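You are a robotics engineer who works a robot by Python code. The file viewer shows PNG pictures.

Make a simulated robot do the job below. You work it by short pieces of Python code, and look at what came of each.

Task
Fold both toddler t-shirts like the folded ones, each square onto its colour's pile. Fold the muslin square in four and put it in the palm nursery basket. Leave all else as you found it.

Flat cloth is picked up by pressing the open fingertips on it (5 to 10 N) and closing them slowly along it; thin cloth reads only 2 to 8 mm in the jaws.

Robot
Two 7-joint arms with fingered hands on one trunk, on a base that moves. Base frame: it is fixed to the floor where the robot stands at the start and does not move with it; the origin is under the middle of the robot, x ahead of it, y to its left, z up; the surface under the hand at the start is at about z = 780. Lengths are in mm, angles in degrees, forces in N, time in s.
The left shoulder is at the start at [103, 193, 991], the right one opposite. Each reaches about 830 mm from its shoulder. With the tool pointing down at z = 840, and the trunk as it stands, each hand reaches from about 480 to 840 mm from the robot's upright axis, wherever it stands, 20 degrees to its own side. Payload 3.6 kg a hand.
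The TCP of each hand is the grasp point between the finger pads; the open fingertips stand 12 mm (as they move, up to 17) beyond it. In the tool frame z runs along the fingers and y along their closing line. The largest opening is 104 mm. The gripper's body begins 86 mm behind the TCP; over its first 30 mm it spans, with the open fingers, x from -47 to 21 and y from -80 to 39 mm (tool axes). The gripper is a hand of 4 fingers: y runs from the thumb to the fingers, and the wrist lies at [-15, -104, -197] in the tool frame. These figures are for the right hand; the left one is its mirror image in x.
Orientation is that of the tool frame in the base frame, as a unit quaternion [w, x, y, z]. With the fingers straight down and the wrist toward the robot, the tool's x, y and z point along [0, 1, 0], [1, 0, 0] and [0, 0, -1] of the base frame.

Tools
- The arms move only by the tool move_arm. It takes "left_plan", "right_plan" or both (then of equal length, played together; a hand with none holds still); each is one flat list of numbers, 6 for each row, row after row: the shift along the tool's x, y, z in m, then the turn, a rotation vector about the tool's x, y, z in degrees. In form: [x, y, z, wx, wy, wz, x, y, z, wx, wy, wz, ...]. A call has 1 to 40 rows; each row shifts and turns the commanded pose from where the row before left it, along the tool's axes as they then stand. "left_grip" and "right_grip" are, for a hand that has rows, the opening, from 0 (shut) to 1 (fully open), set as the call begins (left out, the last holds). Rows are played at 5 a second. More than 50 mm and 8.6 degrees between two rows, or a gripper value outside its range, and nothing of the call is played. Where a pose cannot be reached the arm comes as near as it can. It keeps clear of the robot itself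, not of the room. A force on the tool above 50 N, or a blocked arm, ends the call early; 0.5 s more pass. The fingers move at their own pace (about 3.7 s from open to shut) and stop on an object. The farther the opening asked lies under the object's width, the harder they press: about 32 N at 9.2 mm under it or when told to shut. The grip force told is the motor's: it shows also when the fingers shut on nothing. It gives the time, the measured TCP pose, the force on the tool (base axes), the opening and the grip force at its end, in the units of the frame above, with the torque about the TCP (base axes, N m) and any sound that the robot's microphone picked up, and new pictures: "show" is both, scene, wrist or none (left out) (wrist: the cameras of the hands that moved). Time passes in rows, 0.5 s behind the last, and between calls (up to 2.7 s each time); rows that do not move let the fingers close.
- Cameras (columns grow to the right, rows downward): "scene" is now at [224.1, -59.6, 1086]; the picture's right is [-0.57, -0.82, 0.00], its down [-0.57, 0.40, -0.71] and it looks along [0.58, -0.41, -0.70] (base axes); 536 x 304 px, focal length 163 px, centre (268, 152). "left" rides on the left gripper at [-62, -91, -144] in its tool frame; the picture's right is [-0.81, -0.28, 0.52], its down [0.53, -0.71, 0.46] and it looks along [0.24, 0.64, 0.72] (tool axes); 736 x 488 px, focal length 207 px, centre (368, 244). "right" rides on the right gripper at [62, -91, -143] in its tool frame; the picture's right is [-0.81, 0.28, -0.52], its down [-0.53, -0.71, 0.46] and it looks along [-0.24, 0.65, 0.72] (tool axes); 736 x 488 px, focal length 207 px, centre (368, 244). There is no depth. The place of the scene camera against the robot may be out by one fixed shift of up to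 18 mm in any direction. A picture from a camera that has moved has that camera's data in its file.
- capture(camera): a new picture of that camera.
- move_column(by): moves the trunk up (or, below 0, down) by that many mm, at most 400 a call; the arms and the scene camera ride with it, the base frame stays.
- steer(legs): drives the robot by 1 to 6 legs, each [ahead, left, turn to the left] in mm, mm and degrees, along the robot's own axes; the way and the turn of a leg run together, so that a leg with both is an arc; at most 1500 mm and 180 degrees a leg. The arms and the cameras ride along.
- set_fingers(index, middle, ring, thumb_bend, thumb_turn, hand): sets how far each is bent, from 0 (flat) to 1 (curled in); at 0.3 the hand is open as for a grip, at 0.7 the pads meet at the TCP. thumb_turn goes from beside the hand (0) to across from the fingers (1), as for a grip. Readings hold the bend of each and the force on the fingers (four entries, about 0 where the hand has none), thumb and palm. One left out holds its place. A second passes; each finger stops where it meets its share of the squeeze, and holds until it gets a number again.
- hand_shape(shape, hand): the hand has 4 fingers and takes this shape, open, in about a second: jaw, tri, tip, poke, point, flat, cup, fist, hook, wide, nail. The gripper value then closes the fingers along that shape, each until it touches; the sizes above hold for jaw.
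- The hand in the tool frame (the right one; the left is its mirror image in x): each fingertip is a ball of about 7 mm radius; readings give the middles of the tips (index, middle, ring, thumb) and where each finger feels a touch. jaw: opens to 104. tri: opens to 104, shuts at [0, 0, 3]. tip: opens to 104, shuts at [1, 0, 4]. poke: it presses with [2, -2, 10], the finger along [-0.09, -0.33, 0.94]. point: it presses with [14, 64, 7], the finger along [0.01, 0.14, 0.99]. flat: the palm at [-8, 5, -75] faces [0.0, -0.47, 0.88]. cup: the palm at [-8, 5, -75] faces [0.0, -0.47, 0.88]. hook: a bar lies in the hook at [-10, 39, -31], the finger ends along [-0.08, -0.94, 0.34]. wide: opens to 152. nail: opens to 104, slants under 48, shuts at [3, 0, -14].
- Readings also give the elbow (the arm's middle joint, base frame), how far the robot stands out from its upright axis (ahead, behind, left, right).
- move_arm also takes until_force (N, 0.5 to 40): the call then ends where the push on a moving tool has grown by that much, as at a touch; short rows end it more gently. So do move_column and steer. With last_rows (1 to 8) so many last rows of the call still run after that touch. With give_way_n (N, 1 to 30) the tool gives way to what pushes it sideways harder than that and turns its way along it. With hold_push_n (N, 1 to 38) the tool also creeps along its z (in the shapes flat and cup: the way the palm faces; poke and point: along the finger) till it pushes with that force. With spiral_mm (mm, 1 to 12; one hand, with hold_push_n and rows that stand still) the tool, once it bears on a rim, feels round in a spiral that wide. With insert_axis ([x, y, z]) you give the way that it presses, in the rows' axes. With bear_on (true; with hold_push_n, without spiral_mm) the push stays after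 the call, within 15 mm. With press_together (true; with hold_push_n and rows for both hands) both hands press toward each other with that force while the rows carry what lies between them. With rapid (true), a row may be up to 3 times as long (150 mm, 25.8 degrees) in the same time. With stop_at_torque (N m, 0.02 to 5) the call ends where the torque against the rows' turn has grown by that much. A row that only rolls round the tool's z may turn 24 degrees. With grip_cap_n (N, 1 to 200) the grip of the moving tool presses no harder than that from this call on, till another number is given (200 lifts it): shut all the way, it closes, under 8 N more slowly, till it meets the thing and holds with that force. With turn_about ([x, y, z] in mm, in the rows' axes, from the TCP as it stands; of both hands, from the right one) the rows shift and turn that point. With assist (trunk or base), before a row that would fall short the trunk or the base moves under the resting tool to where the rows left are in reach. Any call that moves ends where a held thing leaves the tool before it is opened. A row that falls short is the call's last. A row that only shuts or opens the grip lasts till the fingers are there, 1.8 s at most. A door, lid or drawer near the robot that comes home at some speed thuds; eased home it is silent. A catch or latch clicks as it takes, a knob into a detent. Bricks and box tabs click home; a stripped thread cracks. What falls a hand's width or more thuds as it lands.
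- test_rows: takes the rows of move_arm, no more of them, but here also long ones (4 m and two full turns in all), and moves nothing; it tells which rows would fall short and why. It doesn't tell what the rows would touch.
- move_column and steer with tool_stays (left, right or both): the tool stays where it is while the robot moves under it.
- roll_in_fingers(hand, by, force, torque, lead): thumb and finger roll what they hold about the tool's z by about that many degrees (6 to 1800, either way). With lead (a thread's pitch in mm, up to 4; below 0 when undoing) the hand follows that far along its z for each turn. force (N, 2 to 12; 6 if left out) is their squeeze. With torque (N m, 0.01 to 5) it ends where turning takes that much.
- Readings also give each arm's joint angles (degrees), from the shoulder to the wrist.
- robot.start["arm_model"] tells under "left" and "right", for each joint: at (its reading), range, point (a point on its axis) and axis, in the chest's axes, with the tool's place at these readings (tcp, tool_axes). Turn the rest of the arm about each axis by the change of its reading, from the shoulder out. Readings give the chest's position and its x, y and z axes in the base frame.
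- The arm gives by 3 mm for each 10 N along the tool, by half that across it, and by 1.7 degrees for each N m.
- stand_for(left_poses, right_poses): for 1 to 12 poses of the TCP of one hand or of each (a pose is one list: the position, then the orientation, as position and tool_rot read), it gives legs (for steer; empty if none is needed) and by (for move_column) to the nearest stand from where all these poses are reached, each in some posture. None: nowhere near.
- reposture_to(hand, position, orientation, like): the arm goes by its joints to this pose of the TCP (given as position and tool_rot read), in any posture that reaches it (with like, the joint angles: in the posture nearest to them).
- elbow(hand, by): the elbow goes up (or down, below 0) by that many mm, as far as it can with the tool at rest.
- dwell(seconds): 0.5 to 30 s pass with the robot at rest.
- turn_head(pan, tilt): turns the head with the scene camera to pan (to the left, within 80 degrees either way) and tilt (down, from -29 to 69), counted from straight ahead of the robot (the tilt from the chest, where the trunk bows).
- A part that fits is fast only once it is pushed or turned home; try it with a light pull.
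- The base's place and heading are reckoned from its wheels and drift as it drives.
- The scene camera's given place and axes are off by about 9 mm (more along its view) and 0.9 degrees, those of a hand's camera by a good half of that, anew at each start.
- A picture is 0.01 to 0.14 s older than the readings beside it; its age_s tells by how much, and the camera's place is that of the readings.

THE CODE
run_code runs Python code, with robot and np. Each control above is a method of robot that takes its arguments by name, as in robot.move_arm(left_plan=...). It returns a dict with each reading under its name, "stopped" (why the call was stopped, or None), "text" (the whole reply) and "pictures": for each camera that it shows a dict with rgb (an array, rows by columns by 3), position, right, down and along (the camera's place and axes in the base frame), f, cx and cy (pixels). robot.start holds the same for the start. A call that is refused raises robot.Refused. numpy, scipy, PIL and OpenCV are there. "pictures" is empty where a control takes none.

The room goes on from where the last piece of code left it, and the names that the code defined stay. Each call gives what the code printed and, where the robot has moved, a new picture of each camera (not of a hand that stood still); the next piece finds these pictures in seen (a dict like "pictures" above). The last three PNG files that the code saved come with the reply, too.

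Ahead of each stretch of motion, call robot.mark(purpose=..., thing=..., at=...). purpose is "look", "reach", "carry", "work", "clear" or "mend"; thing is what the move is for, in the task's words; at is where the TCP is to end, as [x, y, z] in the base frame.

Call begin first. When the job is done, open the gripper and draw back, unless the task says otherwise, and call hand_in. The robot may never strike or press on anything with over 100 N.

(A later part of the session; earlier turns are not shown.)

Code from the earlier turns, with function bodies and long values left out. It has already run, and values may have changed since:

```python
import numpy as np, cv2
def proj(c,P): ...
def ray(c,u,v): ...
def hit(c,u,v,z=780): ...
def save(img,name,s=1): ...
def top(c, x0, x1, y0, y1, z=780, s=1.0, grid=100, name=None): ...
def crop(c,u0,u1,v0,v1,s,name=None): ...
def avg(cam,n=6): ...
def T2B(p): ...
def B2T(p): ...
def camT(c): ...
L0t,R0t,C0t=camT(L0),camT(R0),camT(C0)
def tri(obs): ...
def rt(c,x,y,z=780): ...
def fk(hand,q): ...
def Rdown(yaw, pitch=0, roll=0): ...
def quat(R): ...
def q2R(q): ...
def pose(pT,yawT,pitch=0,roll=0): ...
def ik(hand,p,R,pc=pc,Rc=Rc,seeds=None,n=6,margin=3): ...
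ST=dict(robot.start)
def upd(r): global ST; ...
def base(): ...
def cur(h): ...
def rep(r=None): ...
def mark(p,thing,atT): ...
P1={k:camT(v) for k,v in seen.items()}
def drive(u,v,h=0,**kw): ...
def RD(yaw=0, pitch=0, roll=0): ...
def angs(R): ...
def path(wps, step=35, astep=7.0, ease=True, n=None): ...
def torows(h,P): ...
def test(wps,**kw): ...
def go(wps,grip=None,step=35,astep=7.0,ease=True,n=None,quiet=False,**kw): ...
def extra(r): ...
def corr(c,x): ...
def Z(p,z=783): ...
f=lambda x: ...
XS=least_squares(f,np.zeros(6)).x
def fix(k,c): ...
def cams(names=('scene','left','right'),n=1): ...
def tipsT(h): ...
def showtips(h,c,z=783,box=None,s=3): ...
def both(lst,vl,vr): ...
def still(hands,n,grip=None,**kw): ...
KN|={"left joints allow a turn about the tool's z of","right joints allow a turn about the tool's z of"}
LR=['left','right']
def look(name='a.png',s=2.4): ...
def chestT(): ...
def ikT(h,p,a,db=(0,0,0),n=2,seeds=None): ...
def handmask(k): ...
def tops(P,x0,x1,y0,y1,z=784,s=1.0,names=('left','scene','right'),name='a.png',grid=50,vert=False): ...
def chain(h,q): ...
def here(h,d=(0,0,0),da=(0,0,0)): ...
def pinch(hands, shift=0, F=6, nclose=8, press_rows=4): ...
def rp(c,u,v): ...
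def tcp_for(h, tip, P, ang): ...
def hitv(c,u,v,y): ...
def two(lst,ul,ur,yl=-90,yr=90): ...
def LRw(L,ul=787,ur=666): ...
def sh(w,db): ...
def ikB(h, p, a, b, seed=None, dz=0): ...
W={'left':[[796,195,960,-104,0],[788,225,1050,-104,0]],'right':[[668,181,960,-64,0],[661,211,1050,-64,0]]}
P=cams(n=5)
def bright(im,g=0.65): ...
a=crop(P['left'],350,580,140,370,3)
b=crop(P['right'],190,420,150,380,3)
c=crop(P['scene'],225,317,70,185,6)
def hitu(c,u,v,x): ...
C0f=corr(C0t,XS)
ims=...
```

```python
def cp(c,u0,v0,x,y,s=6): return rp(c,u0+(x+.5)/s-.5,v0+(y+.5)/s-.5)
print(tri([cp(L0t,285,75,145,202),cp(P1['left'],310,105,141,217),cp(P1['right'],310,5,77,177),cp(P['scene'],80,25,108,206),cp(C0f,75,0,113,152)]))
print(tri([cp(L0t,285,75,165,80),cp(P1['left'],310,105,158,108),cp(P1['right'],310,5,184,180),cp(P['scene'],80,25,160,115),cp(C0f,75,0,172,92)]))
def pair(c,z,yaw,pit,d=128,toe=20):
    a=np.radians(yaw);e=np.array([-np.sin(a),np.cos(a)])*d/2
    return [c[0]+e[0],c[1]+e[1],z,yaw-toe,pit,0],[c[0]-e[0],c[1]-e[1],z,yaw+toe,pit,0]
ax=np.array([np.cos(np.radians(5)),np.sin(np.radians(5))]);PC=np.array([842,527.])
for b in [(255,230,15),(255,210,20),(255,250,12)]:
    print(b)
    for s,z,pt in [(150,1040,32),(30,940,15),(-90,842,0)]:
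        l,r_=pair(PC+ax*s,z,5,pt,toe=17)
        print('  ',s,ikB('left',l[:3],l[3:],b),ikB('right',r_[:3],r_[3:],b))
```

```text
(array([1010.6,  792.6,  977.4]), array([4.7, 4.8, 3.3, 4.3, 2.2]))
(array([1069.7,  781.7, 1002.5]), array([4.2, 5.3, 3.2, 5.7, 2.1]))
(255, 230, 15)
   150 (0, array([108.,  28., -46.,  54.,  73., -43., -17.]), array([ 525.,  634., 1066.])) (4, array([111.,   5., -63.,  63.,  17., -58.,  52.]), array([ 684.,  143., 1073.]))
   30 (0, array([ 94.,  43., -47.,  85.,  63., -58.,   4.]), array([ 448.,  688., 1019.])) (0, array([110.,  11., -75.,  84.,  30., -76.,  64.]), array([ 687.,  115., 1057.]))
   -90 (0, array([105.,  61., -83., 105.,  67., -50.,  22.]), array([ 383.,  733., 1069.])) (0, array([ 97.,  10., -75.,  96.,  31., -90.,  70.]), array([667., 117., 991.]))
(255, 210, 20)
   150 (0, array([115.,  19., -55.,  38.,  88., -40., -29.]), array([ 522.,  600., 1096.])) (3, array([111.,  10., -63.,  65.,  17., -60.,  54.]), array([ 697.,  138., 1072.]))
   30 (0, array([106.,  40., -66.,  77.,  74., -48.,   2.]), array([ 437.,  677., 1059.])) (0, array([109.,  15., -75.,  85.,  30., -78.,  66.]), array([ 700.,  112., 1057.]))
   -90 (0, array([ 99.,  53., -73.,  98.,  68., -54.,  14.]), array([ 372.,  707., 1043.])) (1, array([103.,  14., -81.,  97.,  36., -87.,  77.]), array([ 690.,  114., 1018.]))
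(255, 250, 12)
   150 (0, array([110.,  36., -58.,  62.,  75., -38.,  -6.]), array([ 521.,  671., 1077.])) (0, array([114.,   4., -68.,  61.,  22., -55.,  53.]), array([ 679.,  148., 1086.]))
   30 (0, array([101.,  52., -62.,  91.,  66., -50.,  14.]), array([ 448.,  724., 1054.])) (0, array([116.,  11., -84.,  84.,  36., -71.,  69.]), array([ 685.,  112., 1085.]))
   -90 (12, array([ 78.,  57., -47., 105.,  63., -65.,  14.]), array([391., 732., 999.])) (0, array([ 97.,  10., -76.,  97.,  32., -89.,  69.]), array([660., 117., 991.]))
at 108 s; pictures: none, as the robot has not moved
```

```python
def pairpath(lst,d=128):
    L=[];R=[]
    for (cx,cy,z,yaw,pit,toe) in lst:
        l,r_=pair((cx,cy),z,yaw,pit,d,toe);L.append(l);R.append(r_)
    return {'left':L,'right':R}
mark('carry','purple t-shirt',[757,456,842])
W=pairpath([(745,228,1054,-66,4,20),(775,240,1058,-49,8,19),(810,252,1060,-32,12,18),(850,265,1060,-15,16,17)])
test(W,step=20,astep=4.5)
r=go(W,step=20,astep=4.5)
r=drive(245,205,20)
print(B2T(ST['left_elbow']).round(),ST['left_joint angles'],ST['right_joint angles'])
P=cams(n=2)
```

```text
19 rows every row is in reach
left fingertips at the last pose, as now bent (base frame): [[892.0, -252.0, 1056.0], [905.0, -244.0, 1056.0], [920.0, -231.0, 1058.0], [890.0, -234.0, 1053.0]]
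right fingertips at the last pose, as now bent (base frame): [[805.0, -321.0, 1058.0], [794.0, -334.0, 1057.0], [780.0, -346.0, 1060.0], [786.0, -315.0, 1054.0]]
l [ 866.6  326.6 1059.2] ang [-32.  16.   0.] F [ 0.1 -1.4 -0.1] w 0.0 gf 32.5 ff [0.1, 0.1, 0.1, 0.0, 0.2, 0.0]
r [ 833.3  203.  1060.5] ang [ 2. 16. -0.] F [-0.3  1.6  0. ] w 0.0 gf 31.7 ff [0.0, 0.0, 0.0, 0.0, 0.0, 0.0]
t 112.9 base [235.3 210.    0.7] chest [ 300.  213. 1125.]
l [ 803.7  523.1 1059.2] ang [-13.  16.   0.] F [ 0.4 -1.7 -0.1] w 0.0 gf 31.6 ff [0.1, 0.1, 0.0, 0.0, 0.1, 0.0]
r [ 813.4  395.6 1060.6] ang [21. 16. -0.] F [-0.4  1.6 -0.5] w 0.0 gf 32.3 ff [0.0, 0.1, 0.0, 0.0, 0.0, 0.1]
t 114.8 base [245.5 205.7  20.1] chest [ 307.  228. 1125.]
[ 407.  689. 1129.] [123.0, 46.2, -72.4, 97.2, 75.3, -58.1, 21.4] [149.3, 26.1, -103.4, 105.8, 60.1, -73.5, 86.0]
at 118 s; pictures: scene, right, left
```

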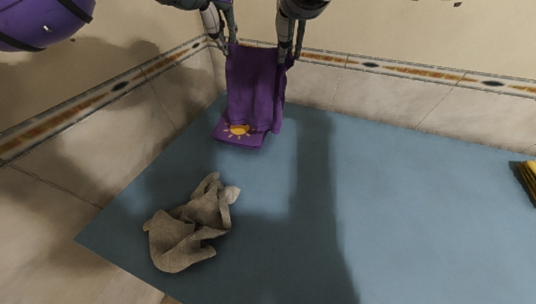

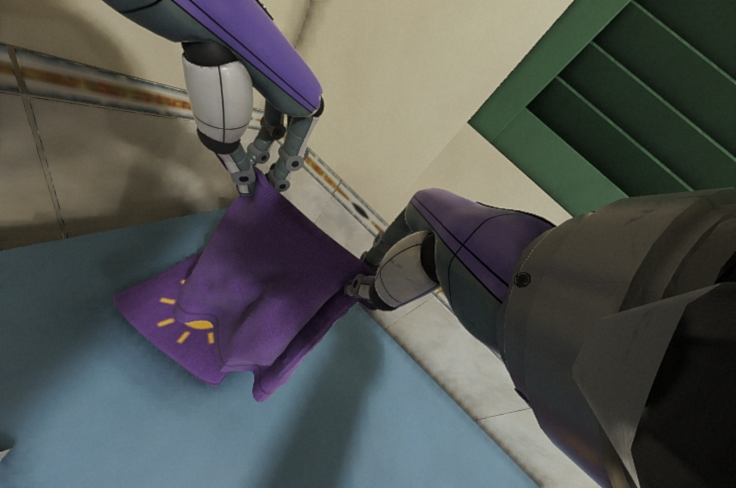

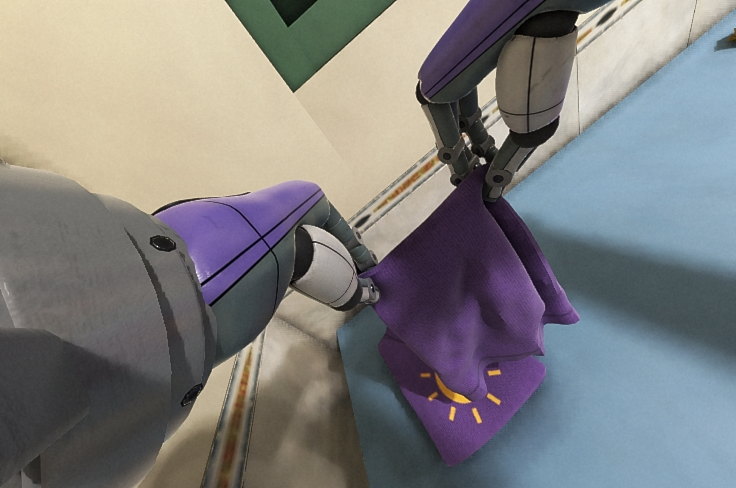

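```python
P=cams(n=5)
a=crop(P['left'],350,600,140,470,2.4);b=crop(P['right'],100,400,130,410,2.83);c=crop(P['scene'],200,310,25,157,6)
h=min(x.shape[0] for x in(a,b,c))
save(bright(np.hstack([a[:h],b[:h],c[:h]])),'a.png')
tops(P,700,1000,400,660,z=818,s=1.6,name='b.png')
```

```text
at 118 s; pictures: b.png
```

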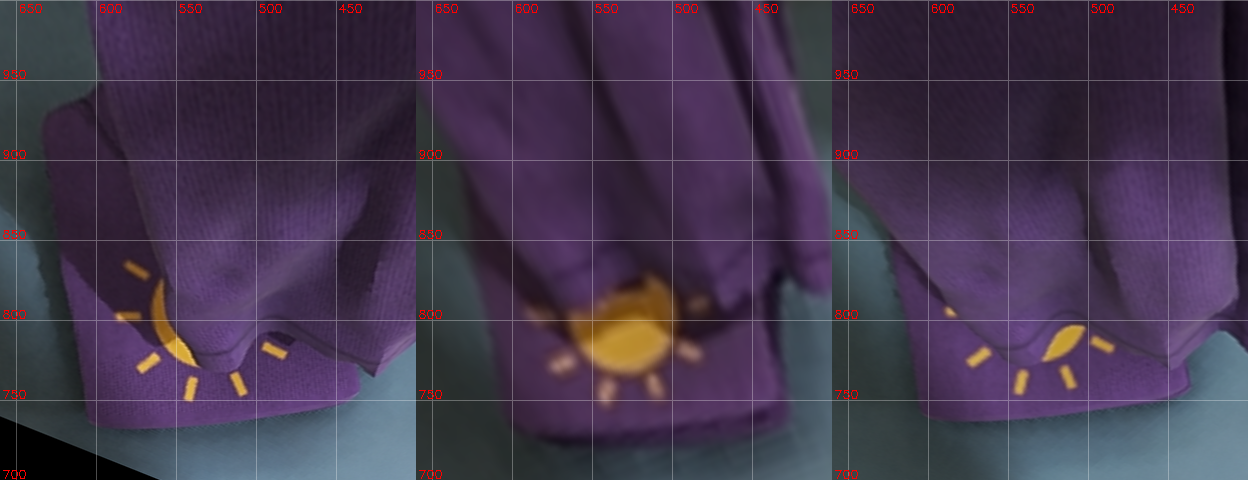

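```python
a=crop(P['left'],350,600,140,470,2.4);b=crop(P['right'],100,400,130,410,2.83);c=crop(P['scene'],200,310,25,157,6)
h=min(x.shape[0] for x in(a,b,c))
save(bright(np.hstack([a[:h],b[:h],c[:h]])),'c.png')
print(tri([rp(P['left'],580,320),rp(P['right'],259,401)]),tri([rp(P['left'],543,355),rp(P['right'],221,371)]),tri([rp(P['left'],475,400),rp(P['right'],183,322)]))
```

```text
(array([751. , 389.3, 895.4]), array([3.2, 3.2])) (array([748. , 439. , 887.1]), array([2.2, 2.2])) (array([773.8, 532.4, 811.5]), array([2.2, 2.2]))
at 118 s; pictures: none, as the robot has not moved
```

View /workdir/runs/start0/c.png

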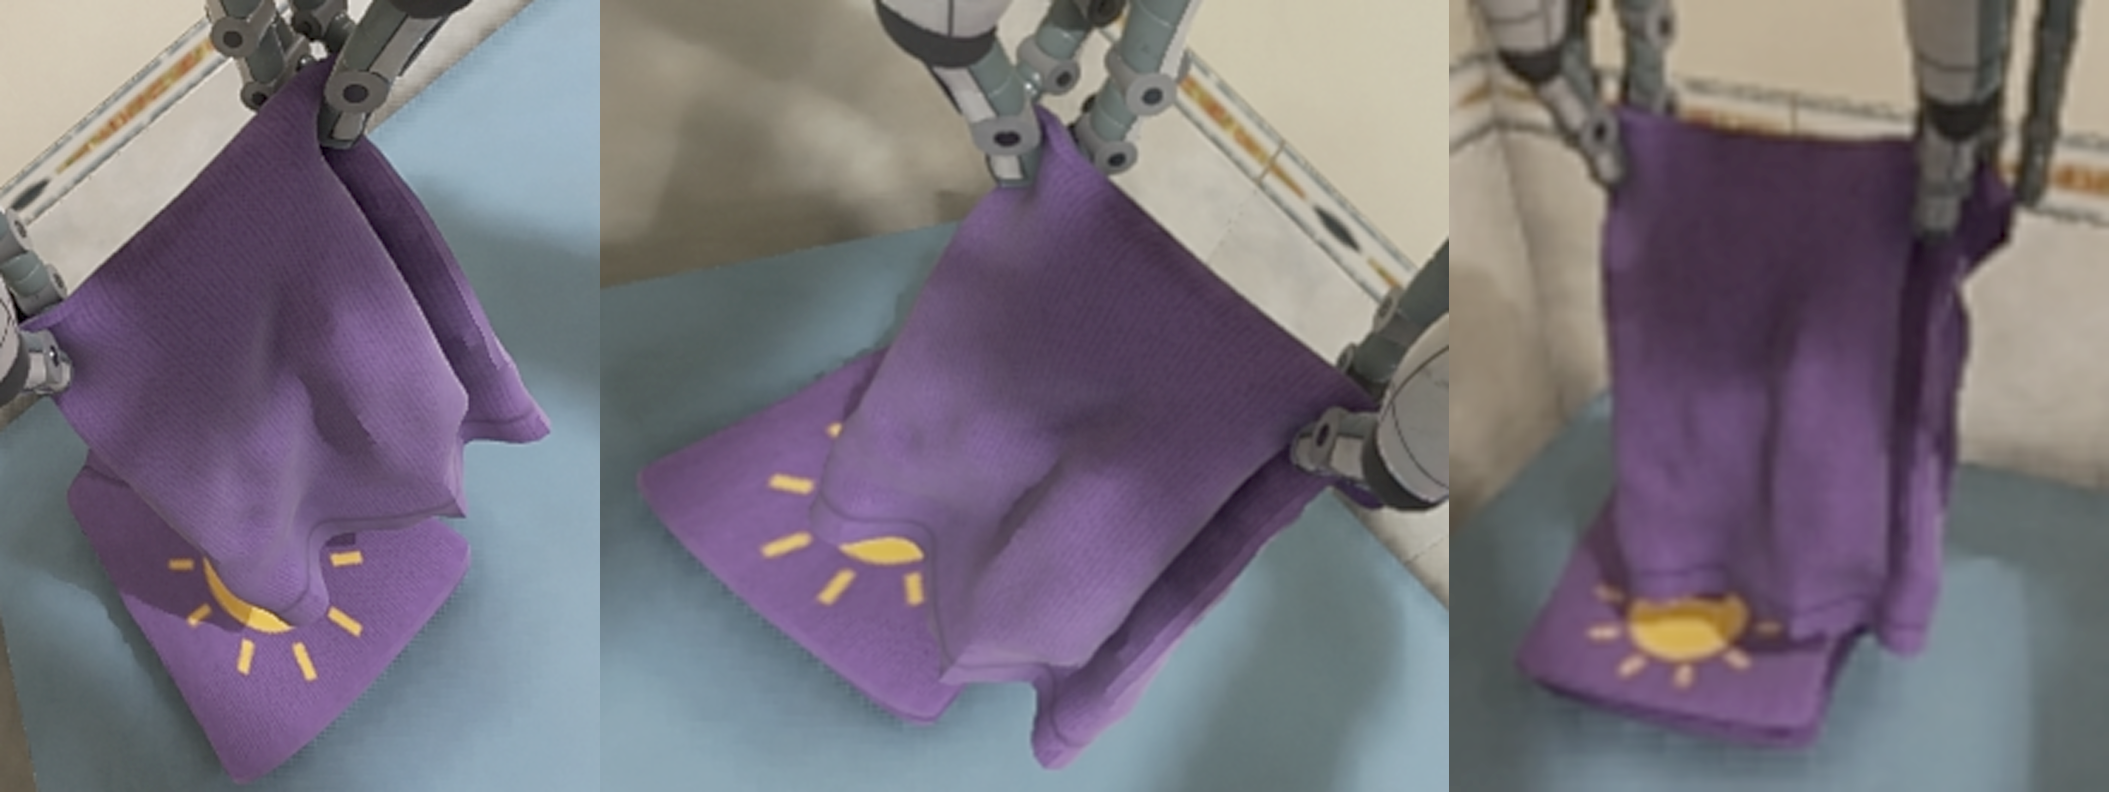

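```python
print(tri([rp(P['left'],577,323),rp(P['right'],258,400),rp(P['scene'],277,133)]),tri([rp(P['left'],543,355),rp(P['right'],221,370),rp(P['scene'],257,131)]),tri([rp(P['left'],475,400),rp(P['right'],181,321),rp(P['scene'],233,124)]))
def onpile(L,toe=17,d=127): return pairpath([(*(PC+ax*s),z,5,pt,toe) for s,z,pt in L],d)
W=onpile([(60,1075,24),(158,1060,33)])
W2=onpile([(60,1075,24),(158,1060,33),(158,1020,33),(100,1012,26),(30,950,16),(-40,885,6),(-90,842,0)])
test(W2,step=25)
r=go(W,step=22)
print(B2T(ST['left_elbow']).round())
P=cams(n=4)
a=crop(P['left'],350,600,140,470,2);b=crop(P['right'],100,400,130,410,2.36);c=crop(P['scene'],200,310,25,157,5)
h=min(x.shape[0] for x in(a,b,c))
save(bright(np.hstack([a[:h],b[:h],c[:h]])),'d.png')
```

```text
(array([757. , 386.7, 879.2]), array([4.9, 3.6, 4.9])) (array([750.3, 439.2, 878.2]), array([2.7, 3.4, 1. ])) (array([757.5, 521.2, 868.6]), array([5.1, 5.9, 2.2]))
26 rows every row is in reach
left fingertips at the last pose, as now bent (base frame): [[947.0, 28.0, 837.0], [959.0, 36.0, 835.0], [967.0, 56.0, 841.0], [945.0, 46.0, 839.0]]
right fingertips at the last pose, as now bent (base frame): [[891.0, -67.0, 836.0], [881.0, -82.0, 837.0], [875.0, -99.0, 841.0], [873.0, -63.0, 839.0]]
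l [ 993.4  603.3 1059.6] ang [-12.  33.   0.] F [ 0.4 -1.2  0.2] w 0.0 gf 31.9 ff [0.0, 0.0, 0.0, 0.1, 0.0, 0.1]
r [1004.9  478.2 1059.7] ang [22. 33.  0.] F [-0.8  1.1  0. ] w 0.0 gf 32.1 ff [0.0, 0.0, 0.0, 0.1, 0.0, 0.0]
t 121.0 base [245.5 205.7  20.2] chest [ 307.  228. 1126.]
[ 539.  550. 1136.]
at 122 s; pictures: scene, right, left, d.png
```

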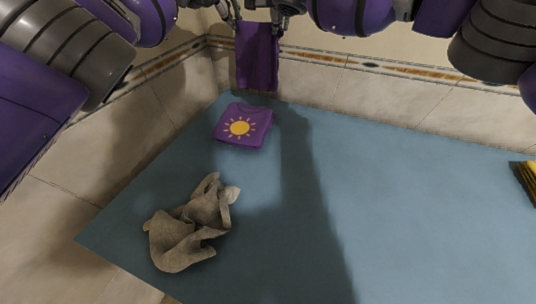

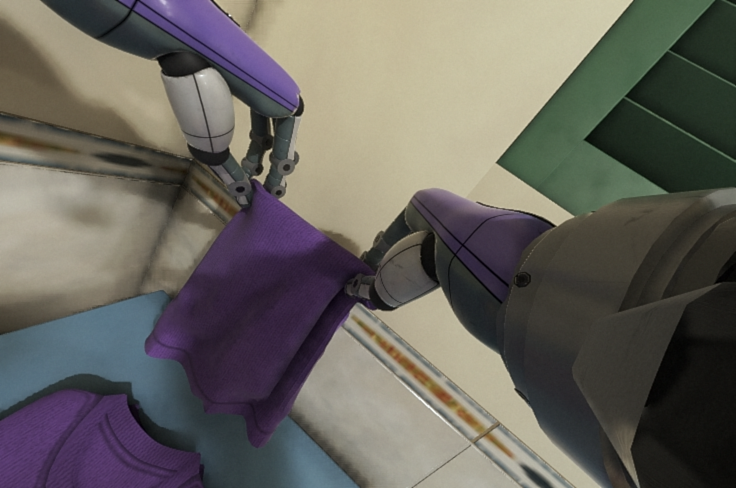

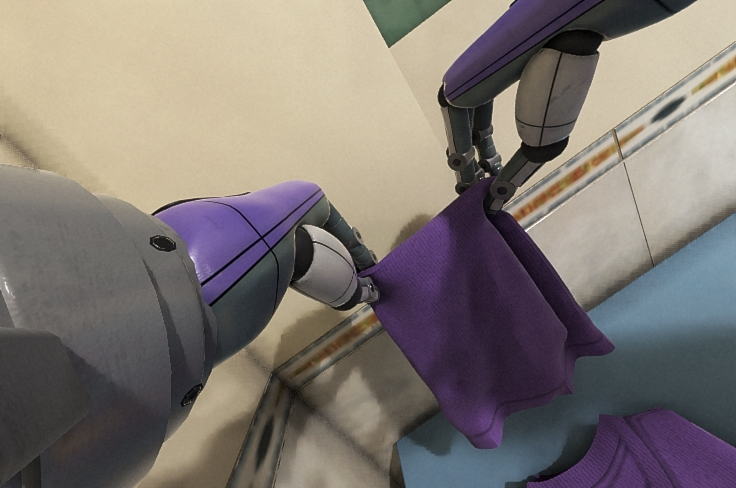

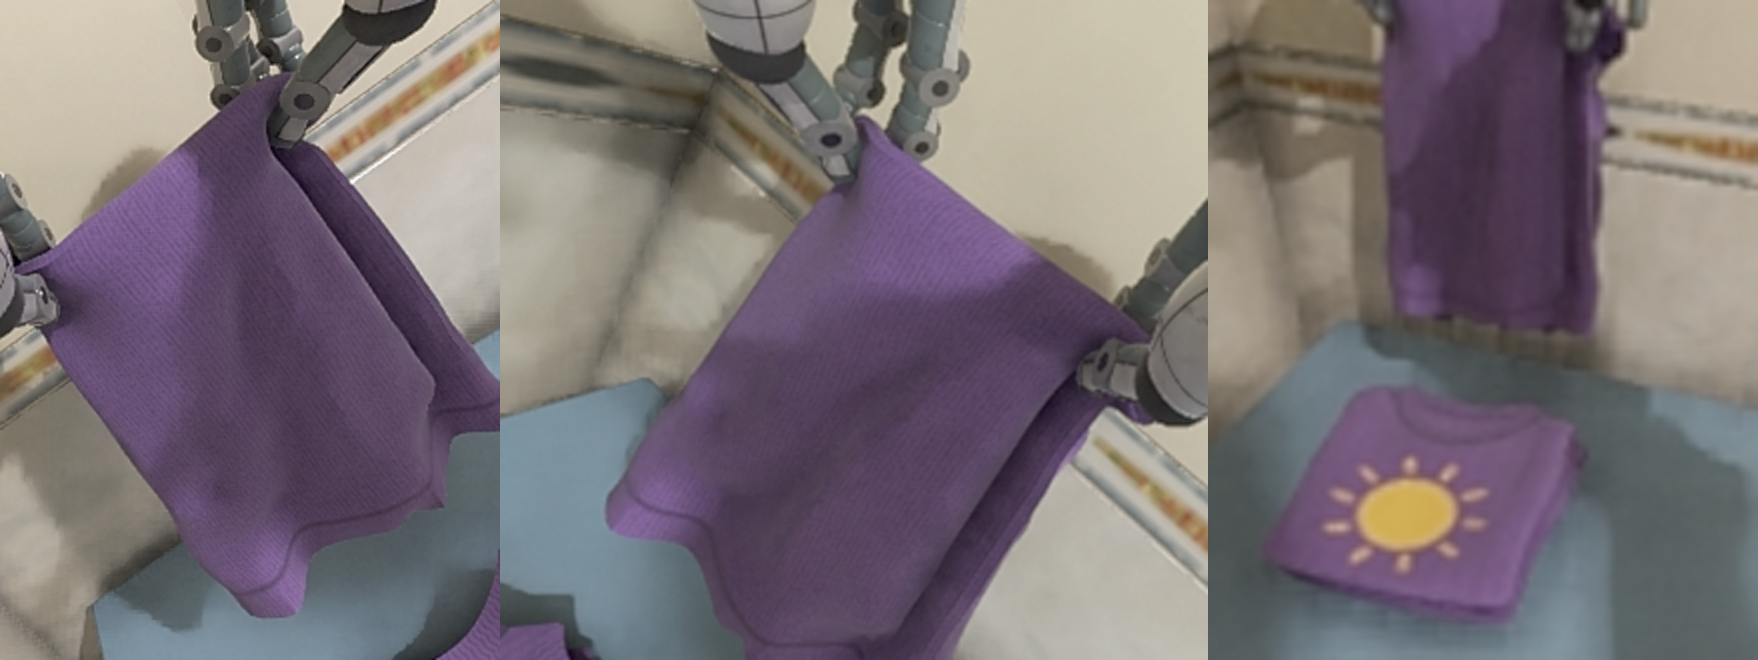

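```python
for o in [((613,349),(260,447),(276,91)),((572,393),(205,411),(269,90)),((494,447),(147,348),(241,88))]:
    print(tri([rp(P['left'],*o[0]),rp(P['right'],*o[1]),rp(P['scene'],*o[2])]))
print('pile collar tips',tri([rp(P['left'],600,415),rp(P['right'],200,452),rp(P['scene'],264.5,106)]))
```

```text
(array([968.5, 459.7, 877.5]), array([4.3, 3.7, 2.4]))
(array([967.6, 508. , 868.4]), array([ 9.9, 14.9, 22.5]))
(array([962.6, 603.4, 866. ]), array([4. , 6.8, 4.5]))
pile collar tips (array([966.8, 501.7, 806.4]), array([4.2, 5.2, 2.1]))
at 122 s; pictures: none, as the robot has not moved
```

```python
W=onpile([(158,1006,33),(135,998,31),(95,993,27),(30,942,20)])
r=go(W,step=16)
print(B2T(ST['left_elbow']).round())
```

```text
l [867.5 594.  942.3] ang [-12.  21.   0.] F [ 0.7 -1.6  0.2] w 0.0 gf 32.4 ff [0.0, 0.0, 0.0, 0.0, 0.0, 0.0]
r [877.  467.  942.5] ang [22. 20.  0.] F [-0.5  1.6  0. ] w 0.0 gf 32.1 ff [0.0, 0.1, 0.0, 0.0, 0.0, 0.0]
t 125.4 base [245.5 205.7  20.2] chest [ 307.  228. 1124.]
[ 422.  675. 1057.]
at 126 s; pictures: scene, right, left
```

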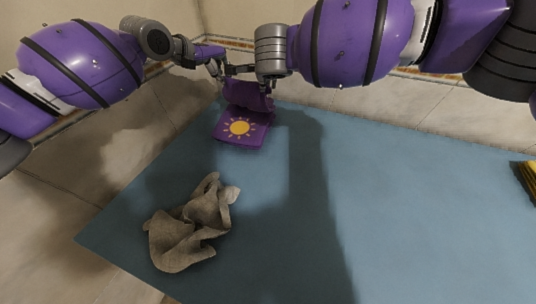

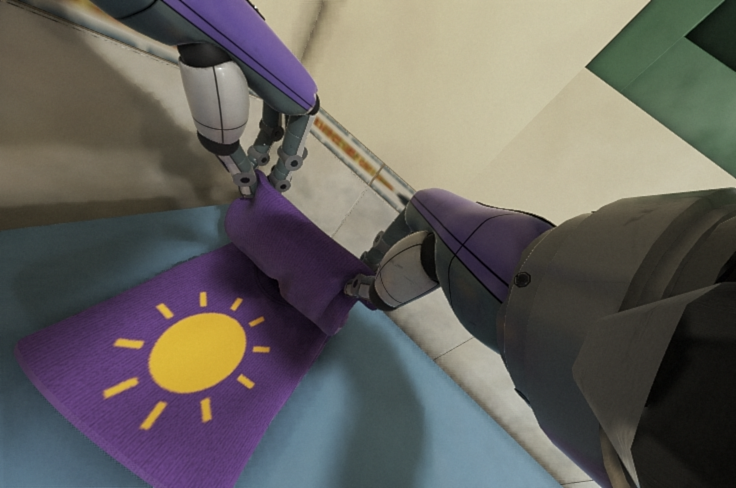

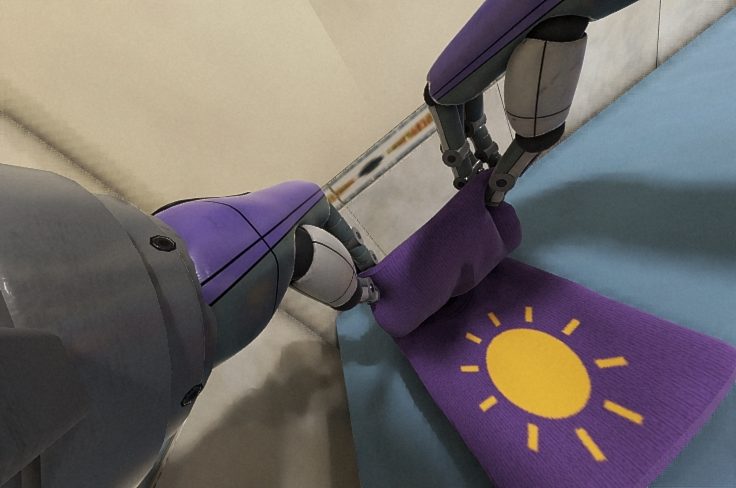

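```python
r=go(onpile([(-35,886,13)]),step=16,quiet=True)
e=B2T(ST['left_elbow']);print(e.round())
if e[1]<712:
    r=go(onpile([(-68,860,10),(-84,848,10)]),step=12)
    print(B2T(ST['left_elbow']).round())
P=cams(n=3)
tops(P,700,1000,400,660,z=832,s=1.6,name='e.png')
```

```text
[ 379.  696. 1049.]
l [752.6 583.3 849.4] ang [-12.  10.  -0.] F [ 2.4 -1.7  2.5] w 0.0 gf 32.2 ff [0.0, 0.1, 0.1, 0.0, 0.1, 0.0]
r [765.  456.4 849.6] ang [22. 10.  0.] F [1.2 2.  3.5] w 0.0 gf 32.2 ff [0.1, 0.0, 0.1, 0.0, 0.0, 0.0]
t 133.1 base [245.5 205.7  20.2] chest [ 307.  228. 1127.]
[ 343.  706. 1042.]
at 137 s; pictures: scene, right, left, e.png
```

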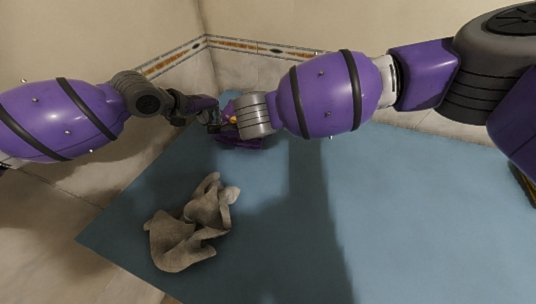

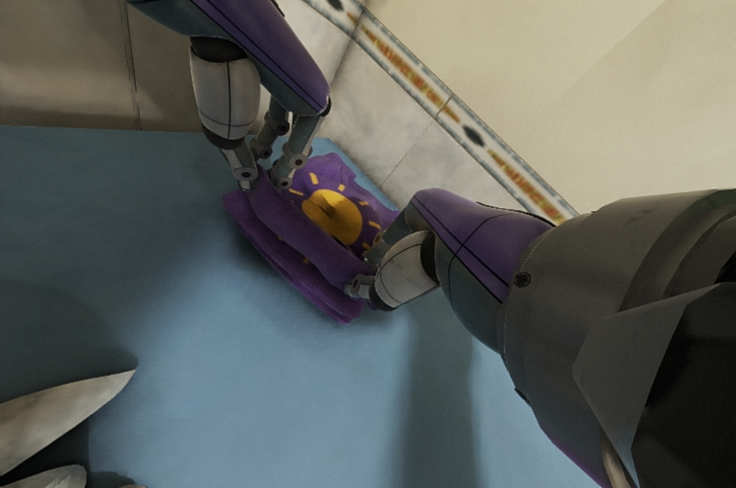

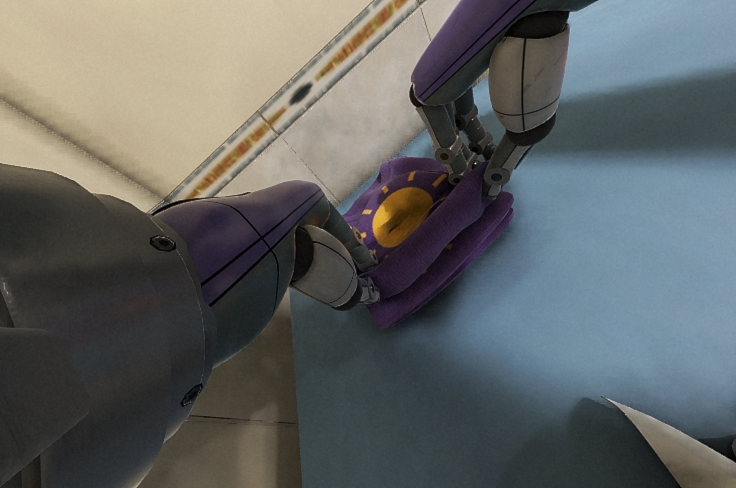

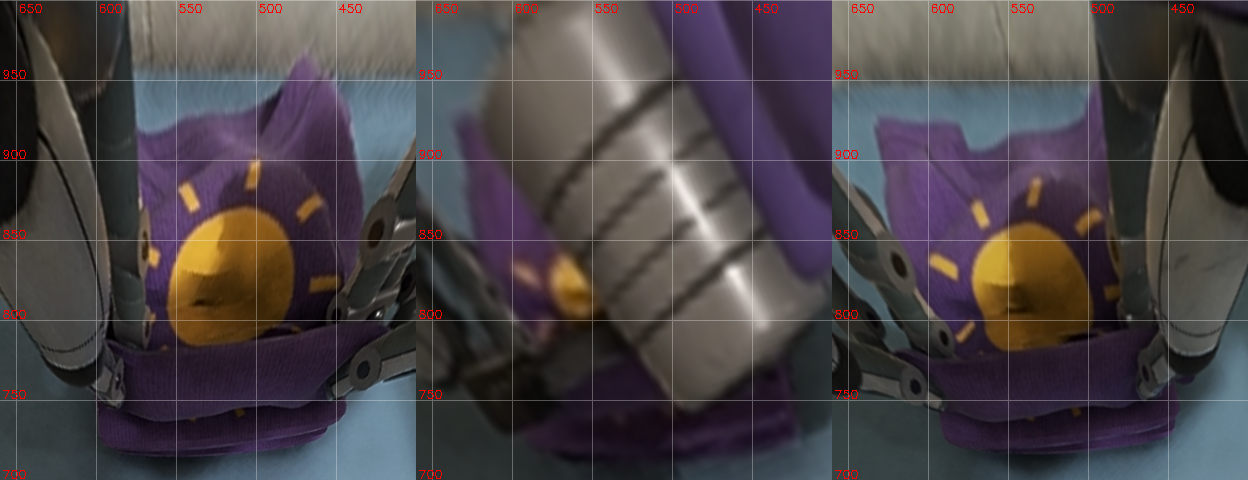

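```python
mark('clear','purple t-shirt',[770,440,980])
r=go(onpile([(-94,854,8)]),n=6,ease=False,grip=0.3,quiet=True)
W=onpile([(-118,858,6),(-122,900,6)],d=130)
W['left']+=[[760,575,990,-10,5,0]];W['right']+=[[770,400,990,20,5,0]]
r=go(W,step=18)
print(B2T(ST['left_elbow']).round())
P=cams(n=3)
tops(P,700,1000,400,660,z=840,s=2,name='f.png')
```

```text
l [760.7 573.7 990.2] ang [-10.   5.   0.] F [ 0.  -0.2  0.2] w 31.7 gf 0.1 ff [0.1, 0.0, 0.0, 0.0, 0.1, 0.0]
r [770.7 400.5 989.9] ang [20.  5. -0.] F [-0.   0.2  0.1] w 29.1 gf 0.1 ff [0.0, 0.1, 0.1, 0.1, 0.0, 0.0]
t 142.4 base [245.5 205.7  20.2] chest [ 307.  228. 1125.]
[ 381.  702. 1098.]
at 142 s; pictures: scene, right, left, f.png
```

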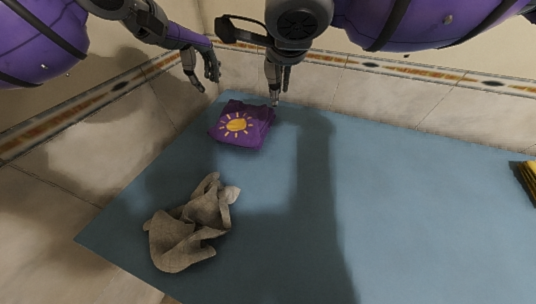

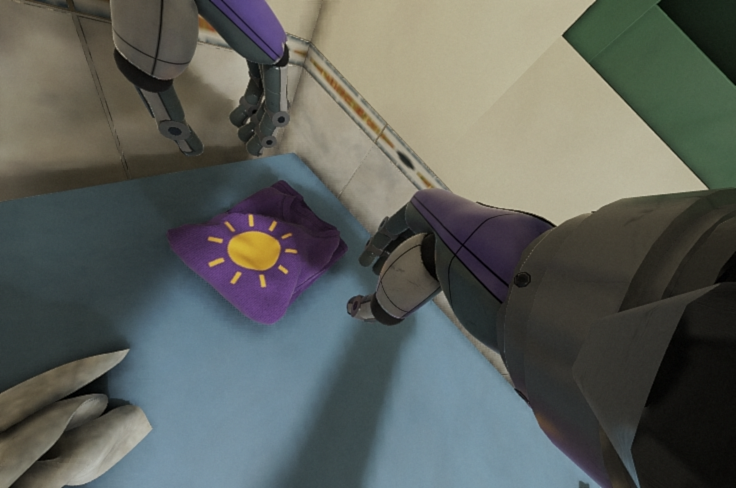

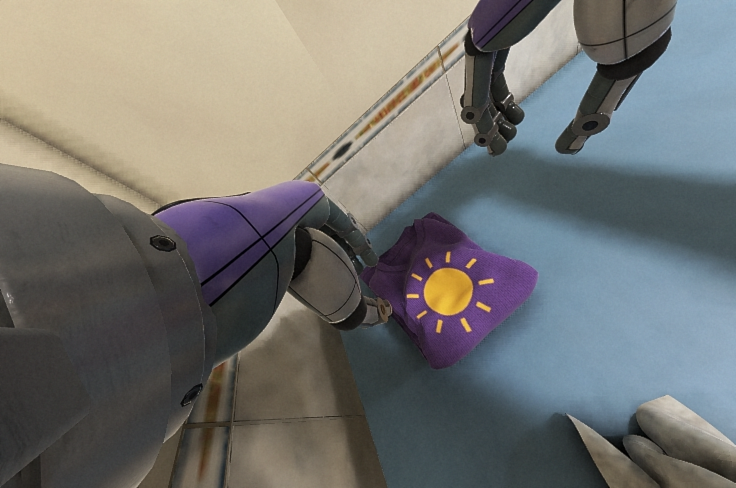

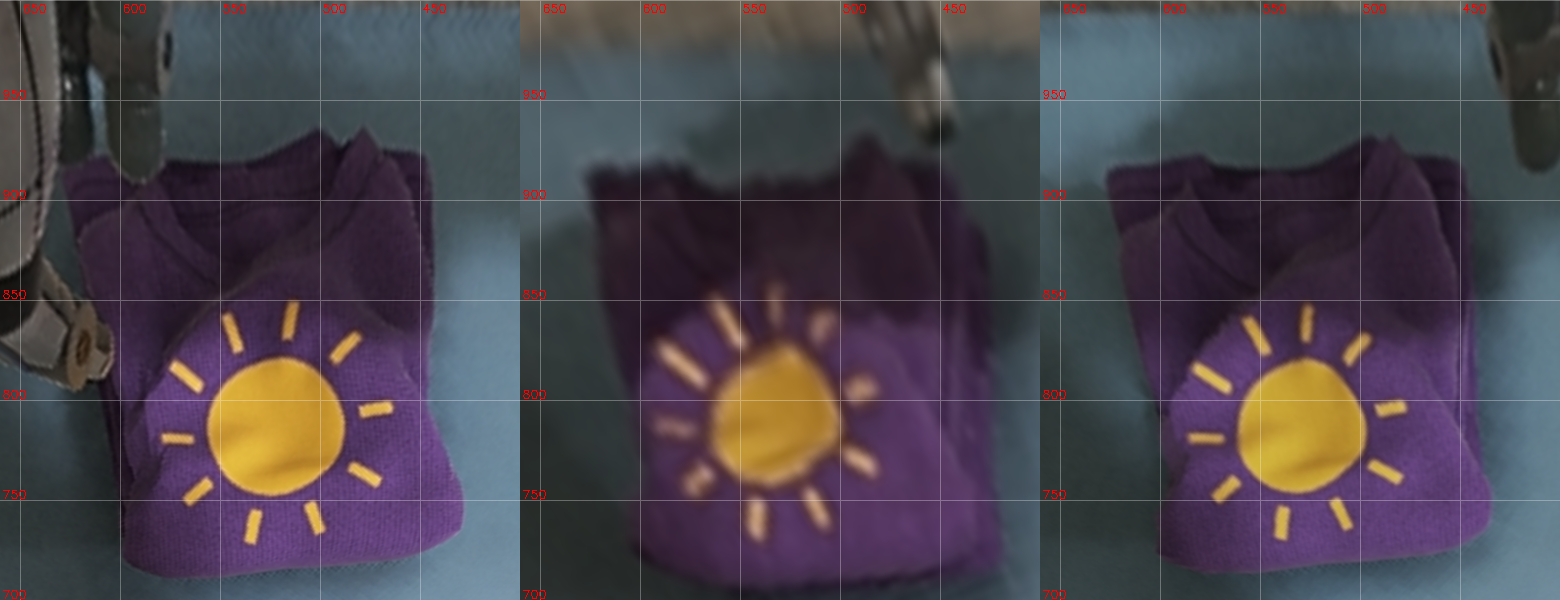

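```python
P=cams(n=8)
a=crop(P['left'],350,550,195,385,4);b=crop(P['right'],155,365,155,345,4)
save(bright(np.hstack([a,b]),0.55),'a.png')
def sweep(ca,cb,x0,x1,y0,y1,zs,s=1.0,win=15):
    best=None;sc=[]
    for z in zs:
        A=top(ca,x0,x1,y0,y1,z=z,s=s,grid=0).astype(np.float32);B=top(cb,x0,x1,y0,y1,z=z,s=s,grid=0).astype(np.float32)
        A=np.log(A.sum(2)+20);B=np.log(B.sum(2)+20)
        A=cv2.GaussianBlur(A,(0,0),0.8)-cv2.GaussianBlur(A,(0,0),5);B=cv2.GaussianBlur(B,(0,0),0.8)-cv2.GaussianBlur(B,(0,0),5)
        f=lambda X:cv2.GaussianBlur(X,(0,0),win/3)
        sc.append(f(A*B)/np.sqrt(f(A*A)*f(B*B)+1e-9))
    sc=np.array(sc);return np.array(zs)[sc.argmax(0)],sc.max(0)
Hh,Q=sweep(P['left'],P['right'],700,980,410,640,np.arange(790,885,2.0),win=18)
print('    ',*['%4d'%(640-j) for j in range(10,230,15)])
for i in range(10,280,15): print(980-i,'',*['%4d'%Hh[i,j] if Q[i,j]>0.6 else '   .' for j in range(10,230,15)])
```

```text
630  615  600  585  570  555  540  525  510  495  480  465  450  435  420
970     .    .    .    .    .    .  800  800  804    .  836  828    .    .    .
955     .    .    .    .    .    .    .  802  810    .    .    .    .    .    .
940     .    .    .    .    .    .    .    .    .  804    .    .    .    .    .
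925     .    .  798    .    .    .    .    .    .    .    .  866  854    .  858
910     .  822    .    .    .  866    .    .    .    .    .  868  862  844    .
895   834  834    .    .  850  872    .    .    .  856  860  862    .  848  794
880     .    .    .    .  850    .  842  848    .  854  858  862  860    .    .
865     .    .    .  854  854  852  848  848  850  854  858  860  858    .    .
850     .    .    .  856  854  856  854    .  862    .  860    .    .    .    .
835     .    .    .  848  850    .  860  866  870  868  866  860    .    .    .
820     .    .    .  856  858  862  860  868  868  874  872  866    .    .    .
805     .    .    .  860  860  856  852  856  866  872  874  866    .    .    .
790     .    .    .    .  860  852  852  856  866  866  870  870    .    .    .
775     .    .    .    .  854  854  854  858  862  862  866  872    .    .    .
760     .    .    .    .  858  856  854  862  866  864  860  862    .    .    .
745     .    .    .    .  856  858  854  856  858  856  860  862    .    .    .
730   836    .    .    .  852  856  854  854  854  854    .    .    .    .    .
715   842    .    .    .    .    .    .  854    .    .    .  810    .  790    .
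at 142 s; pictures: a.png
```

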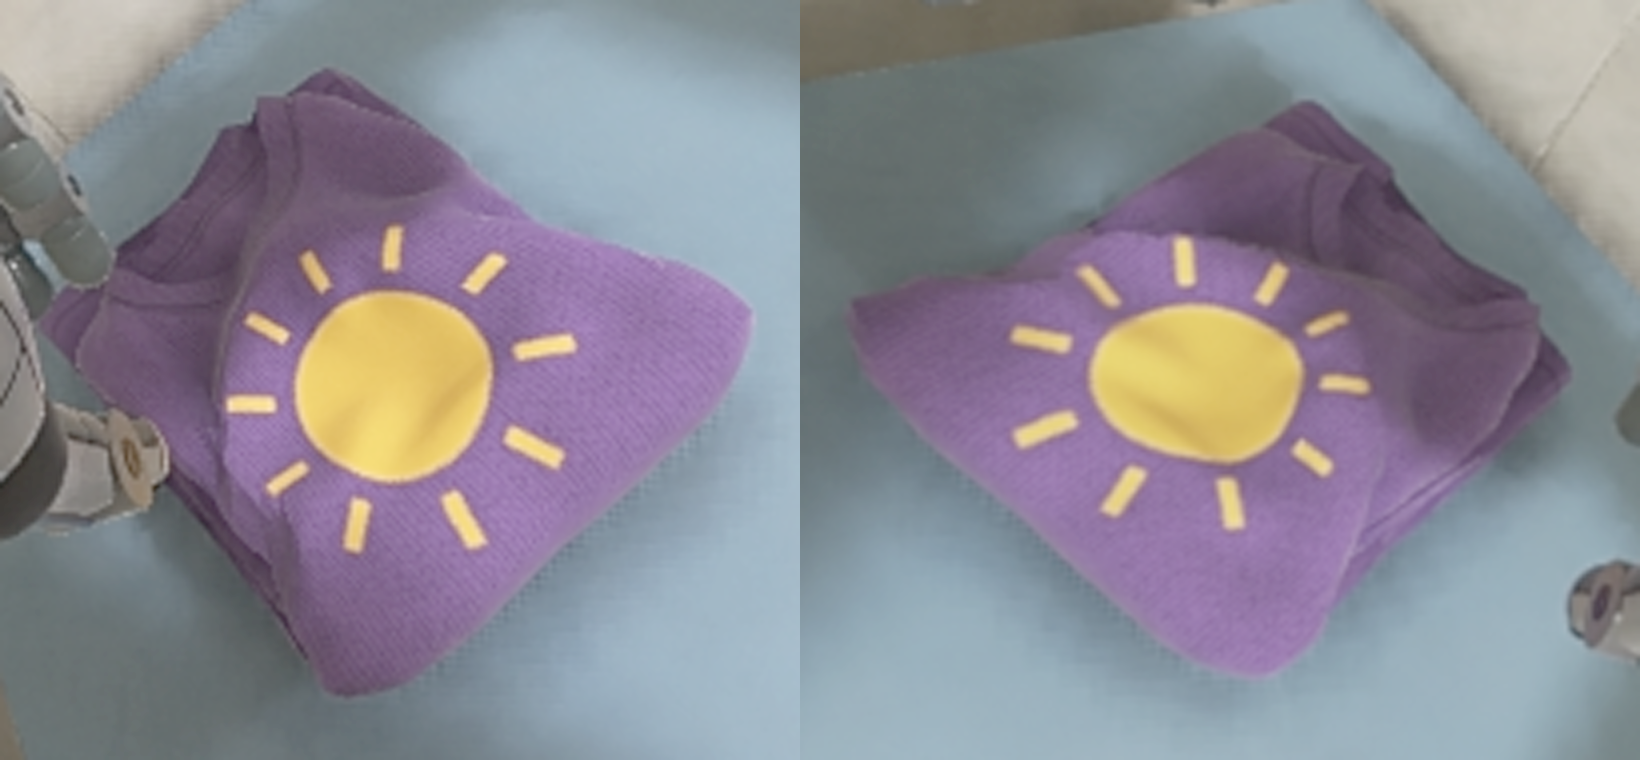

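```python
mark('mend','purple t-shirt',[882,470,850])
W={'left':[[845,594,915,-10,5,0],[868,596,866,-10,5,0]],'right':[[860,455,925,18,5,0],[880,472,872,18,5,0]]}
test(W,step=25)
r=go(W,step=22,grip=0.06)
r=still(LR,10,hold_push_n=1.5)
```

```text
10 rows every row is in reach
left fingertips at the last pose, as now bent (base frame): [[1064.0, -42.0, 864.0], [1076.0, -30.0, 864.0], [1088.0, -18.0, 868.0], [1036.0, -5.0, 861.0]]
right fingertips at the last pose, as now bent (base frame): [[1014.0, -132.0, 871.0], [1008.0, -148.0, 871.0], [1004.0, -164.0, 874.0], [969.0, -124.0, 867.0]]
l [866.7 596.7 865.6] ang [-10.   5.  -0.] F [ 0.2 -0.1  0.4] w 6.3 gf 0.1 ff [0.0, 0.0, 0.0, 0.1, 0.0, 0.0]
r [880.  471.6 872.6] ang [18.  5. -0.] F [ 0.  -0.2  0.3] w 6.3 gf 0.1 ff [0.0, 0.0, 0.1, 0.1, 0.0, 0.0]
t 145.2 base [245.5 205.7  20.2] chest [ 307.  228. 1125.]
l [866.8 596.7 861.4] ang [-10.   5.  -0.] F [ 0.2 -0.2  0.5] w 6.3 gf 0.1 ff [0.0, 0.0, 0.0, 0.1, 0.0, 0.0]
r [880.4 471.3 867.6] ang [18.  5. -0.] F [-0.   0.2  0.1] w 6.3 gf 0.2 ff [0.0, 0.1, 0.1, 0.0, 0.0, 0.0]
t 147.4 base [245.5 205.7  20.2] chest [ 307.  228. 1125.]
   left_mean force : [0.19, -0.21, 0.46]
   right_mean force : [0.09, 0.06, 0.27]
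at 147 s; pictures: scene, right, left
```

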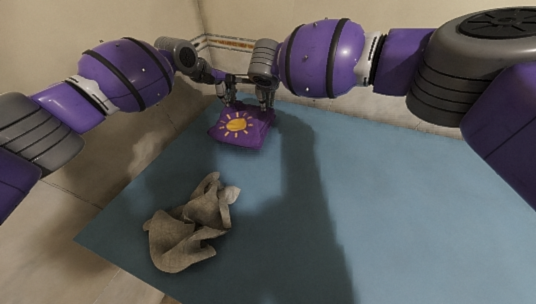

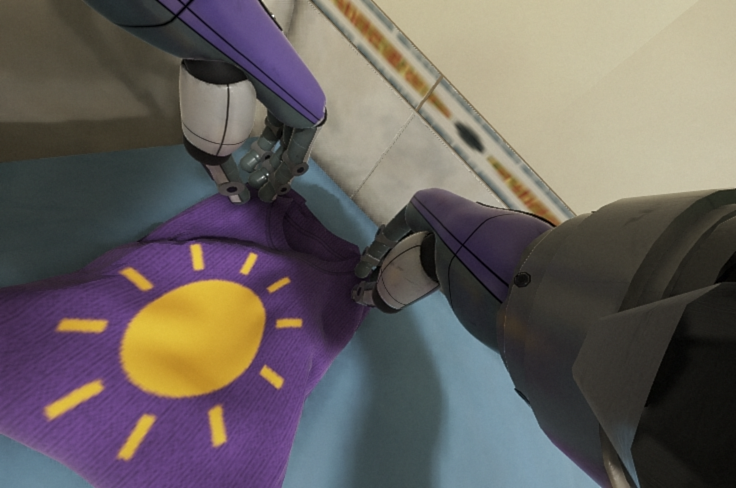

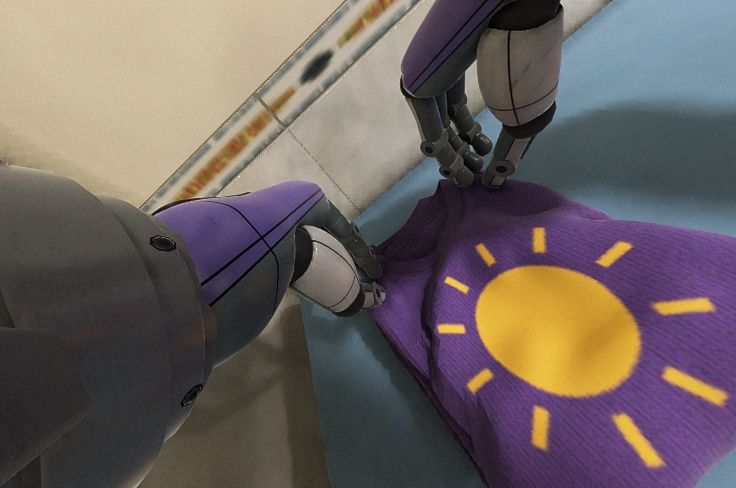

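```python
KN|={'left_mean force','right_mean force'}
def extra(r):
    for k in r:
        if k not in KN and not k.startswith('stopped'): print('  ',k,':',r[k])
r=go({'left':[here('left',(0,0,-26))],'right':[here('right',(0,0,-28))]},n=10,ease=False,until_force=1.5)
```

```text
STOPPED: stopped in row 9 (left hand): the force on the tool changed by as much as was asked; the commanded pose now lies on the row's line, as far along as the tool got
l [867.1 596.5 842.9] ang [-10.   5.  -0.] F [0.2 0.  1.5] w 6.5 gf 0.0 ff [0.1, 0.0, 0.1, 0.0, 0.0, 0.1]
r [880.6 471.7 847. ] ang [18.  5. -0.] F [ 0.1 -0.3  0.6] w 6.5 gf 0.1 ff [0.0, 0.0, 0.0, 0.0, 0.0, 0.1]
t 149.8 base [245.5 205.7  20.2] chest [ 307.  228. 1125.]
at 150 s; pictures: scene, right, left
```

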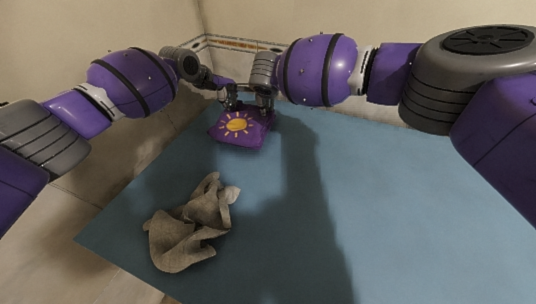

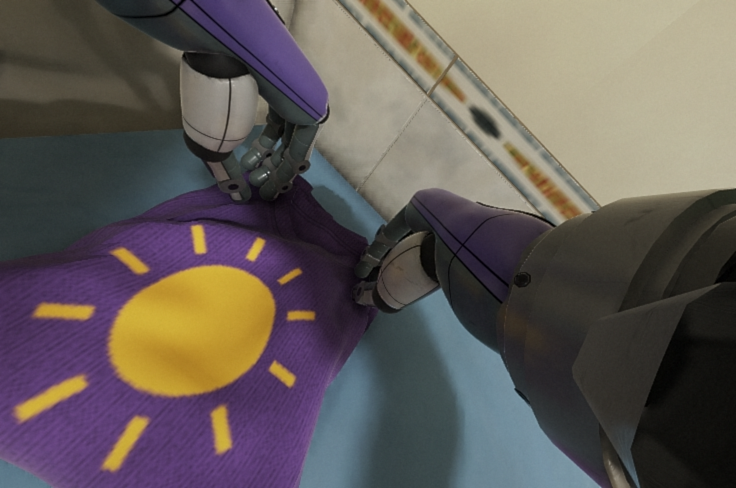

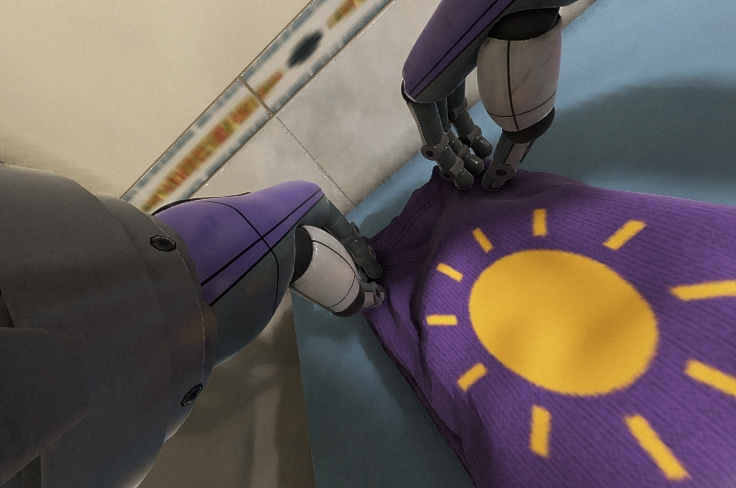

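```python
mark('mend','purple t-shirt',[906,470,843])
r=go({'left':[here('left',(2,0,0)),here('left',(26,5,-1))],'right':[here('right',(1,0,-3.5)),here('right',(26,-2,-4.5))]},n=8,ease=False)
P=cams(n=3)
tops(P,690,1000,400,660,z=850,s=1.7,name='a.png')
```

```text
l [892.9 601.1 842.1] ang [-10.   5.  -0.] F [-1.  -0.8  2.1] w 5.5 gf 0.1 ff [0.0, 0.1, 0.0, 0.0, 0.1, 0.1]
r [907.1 469.3 842.8] ang [18.  5. -0.] F [-0.4  0.1  1.2] w 5.1 gf 2.2 ff [0.0, 0.1, 0.0, 0.0, 0.0, 0.0]
t 152.0 base [245.5 205.7  20.2] chest [ 307.  228. 1125.]
at 152 s; pictures: scene, right, left, a.png
```

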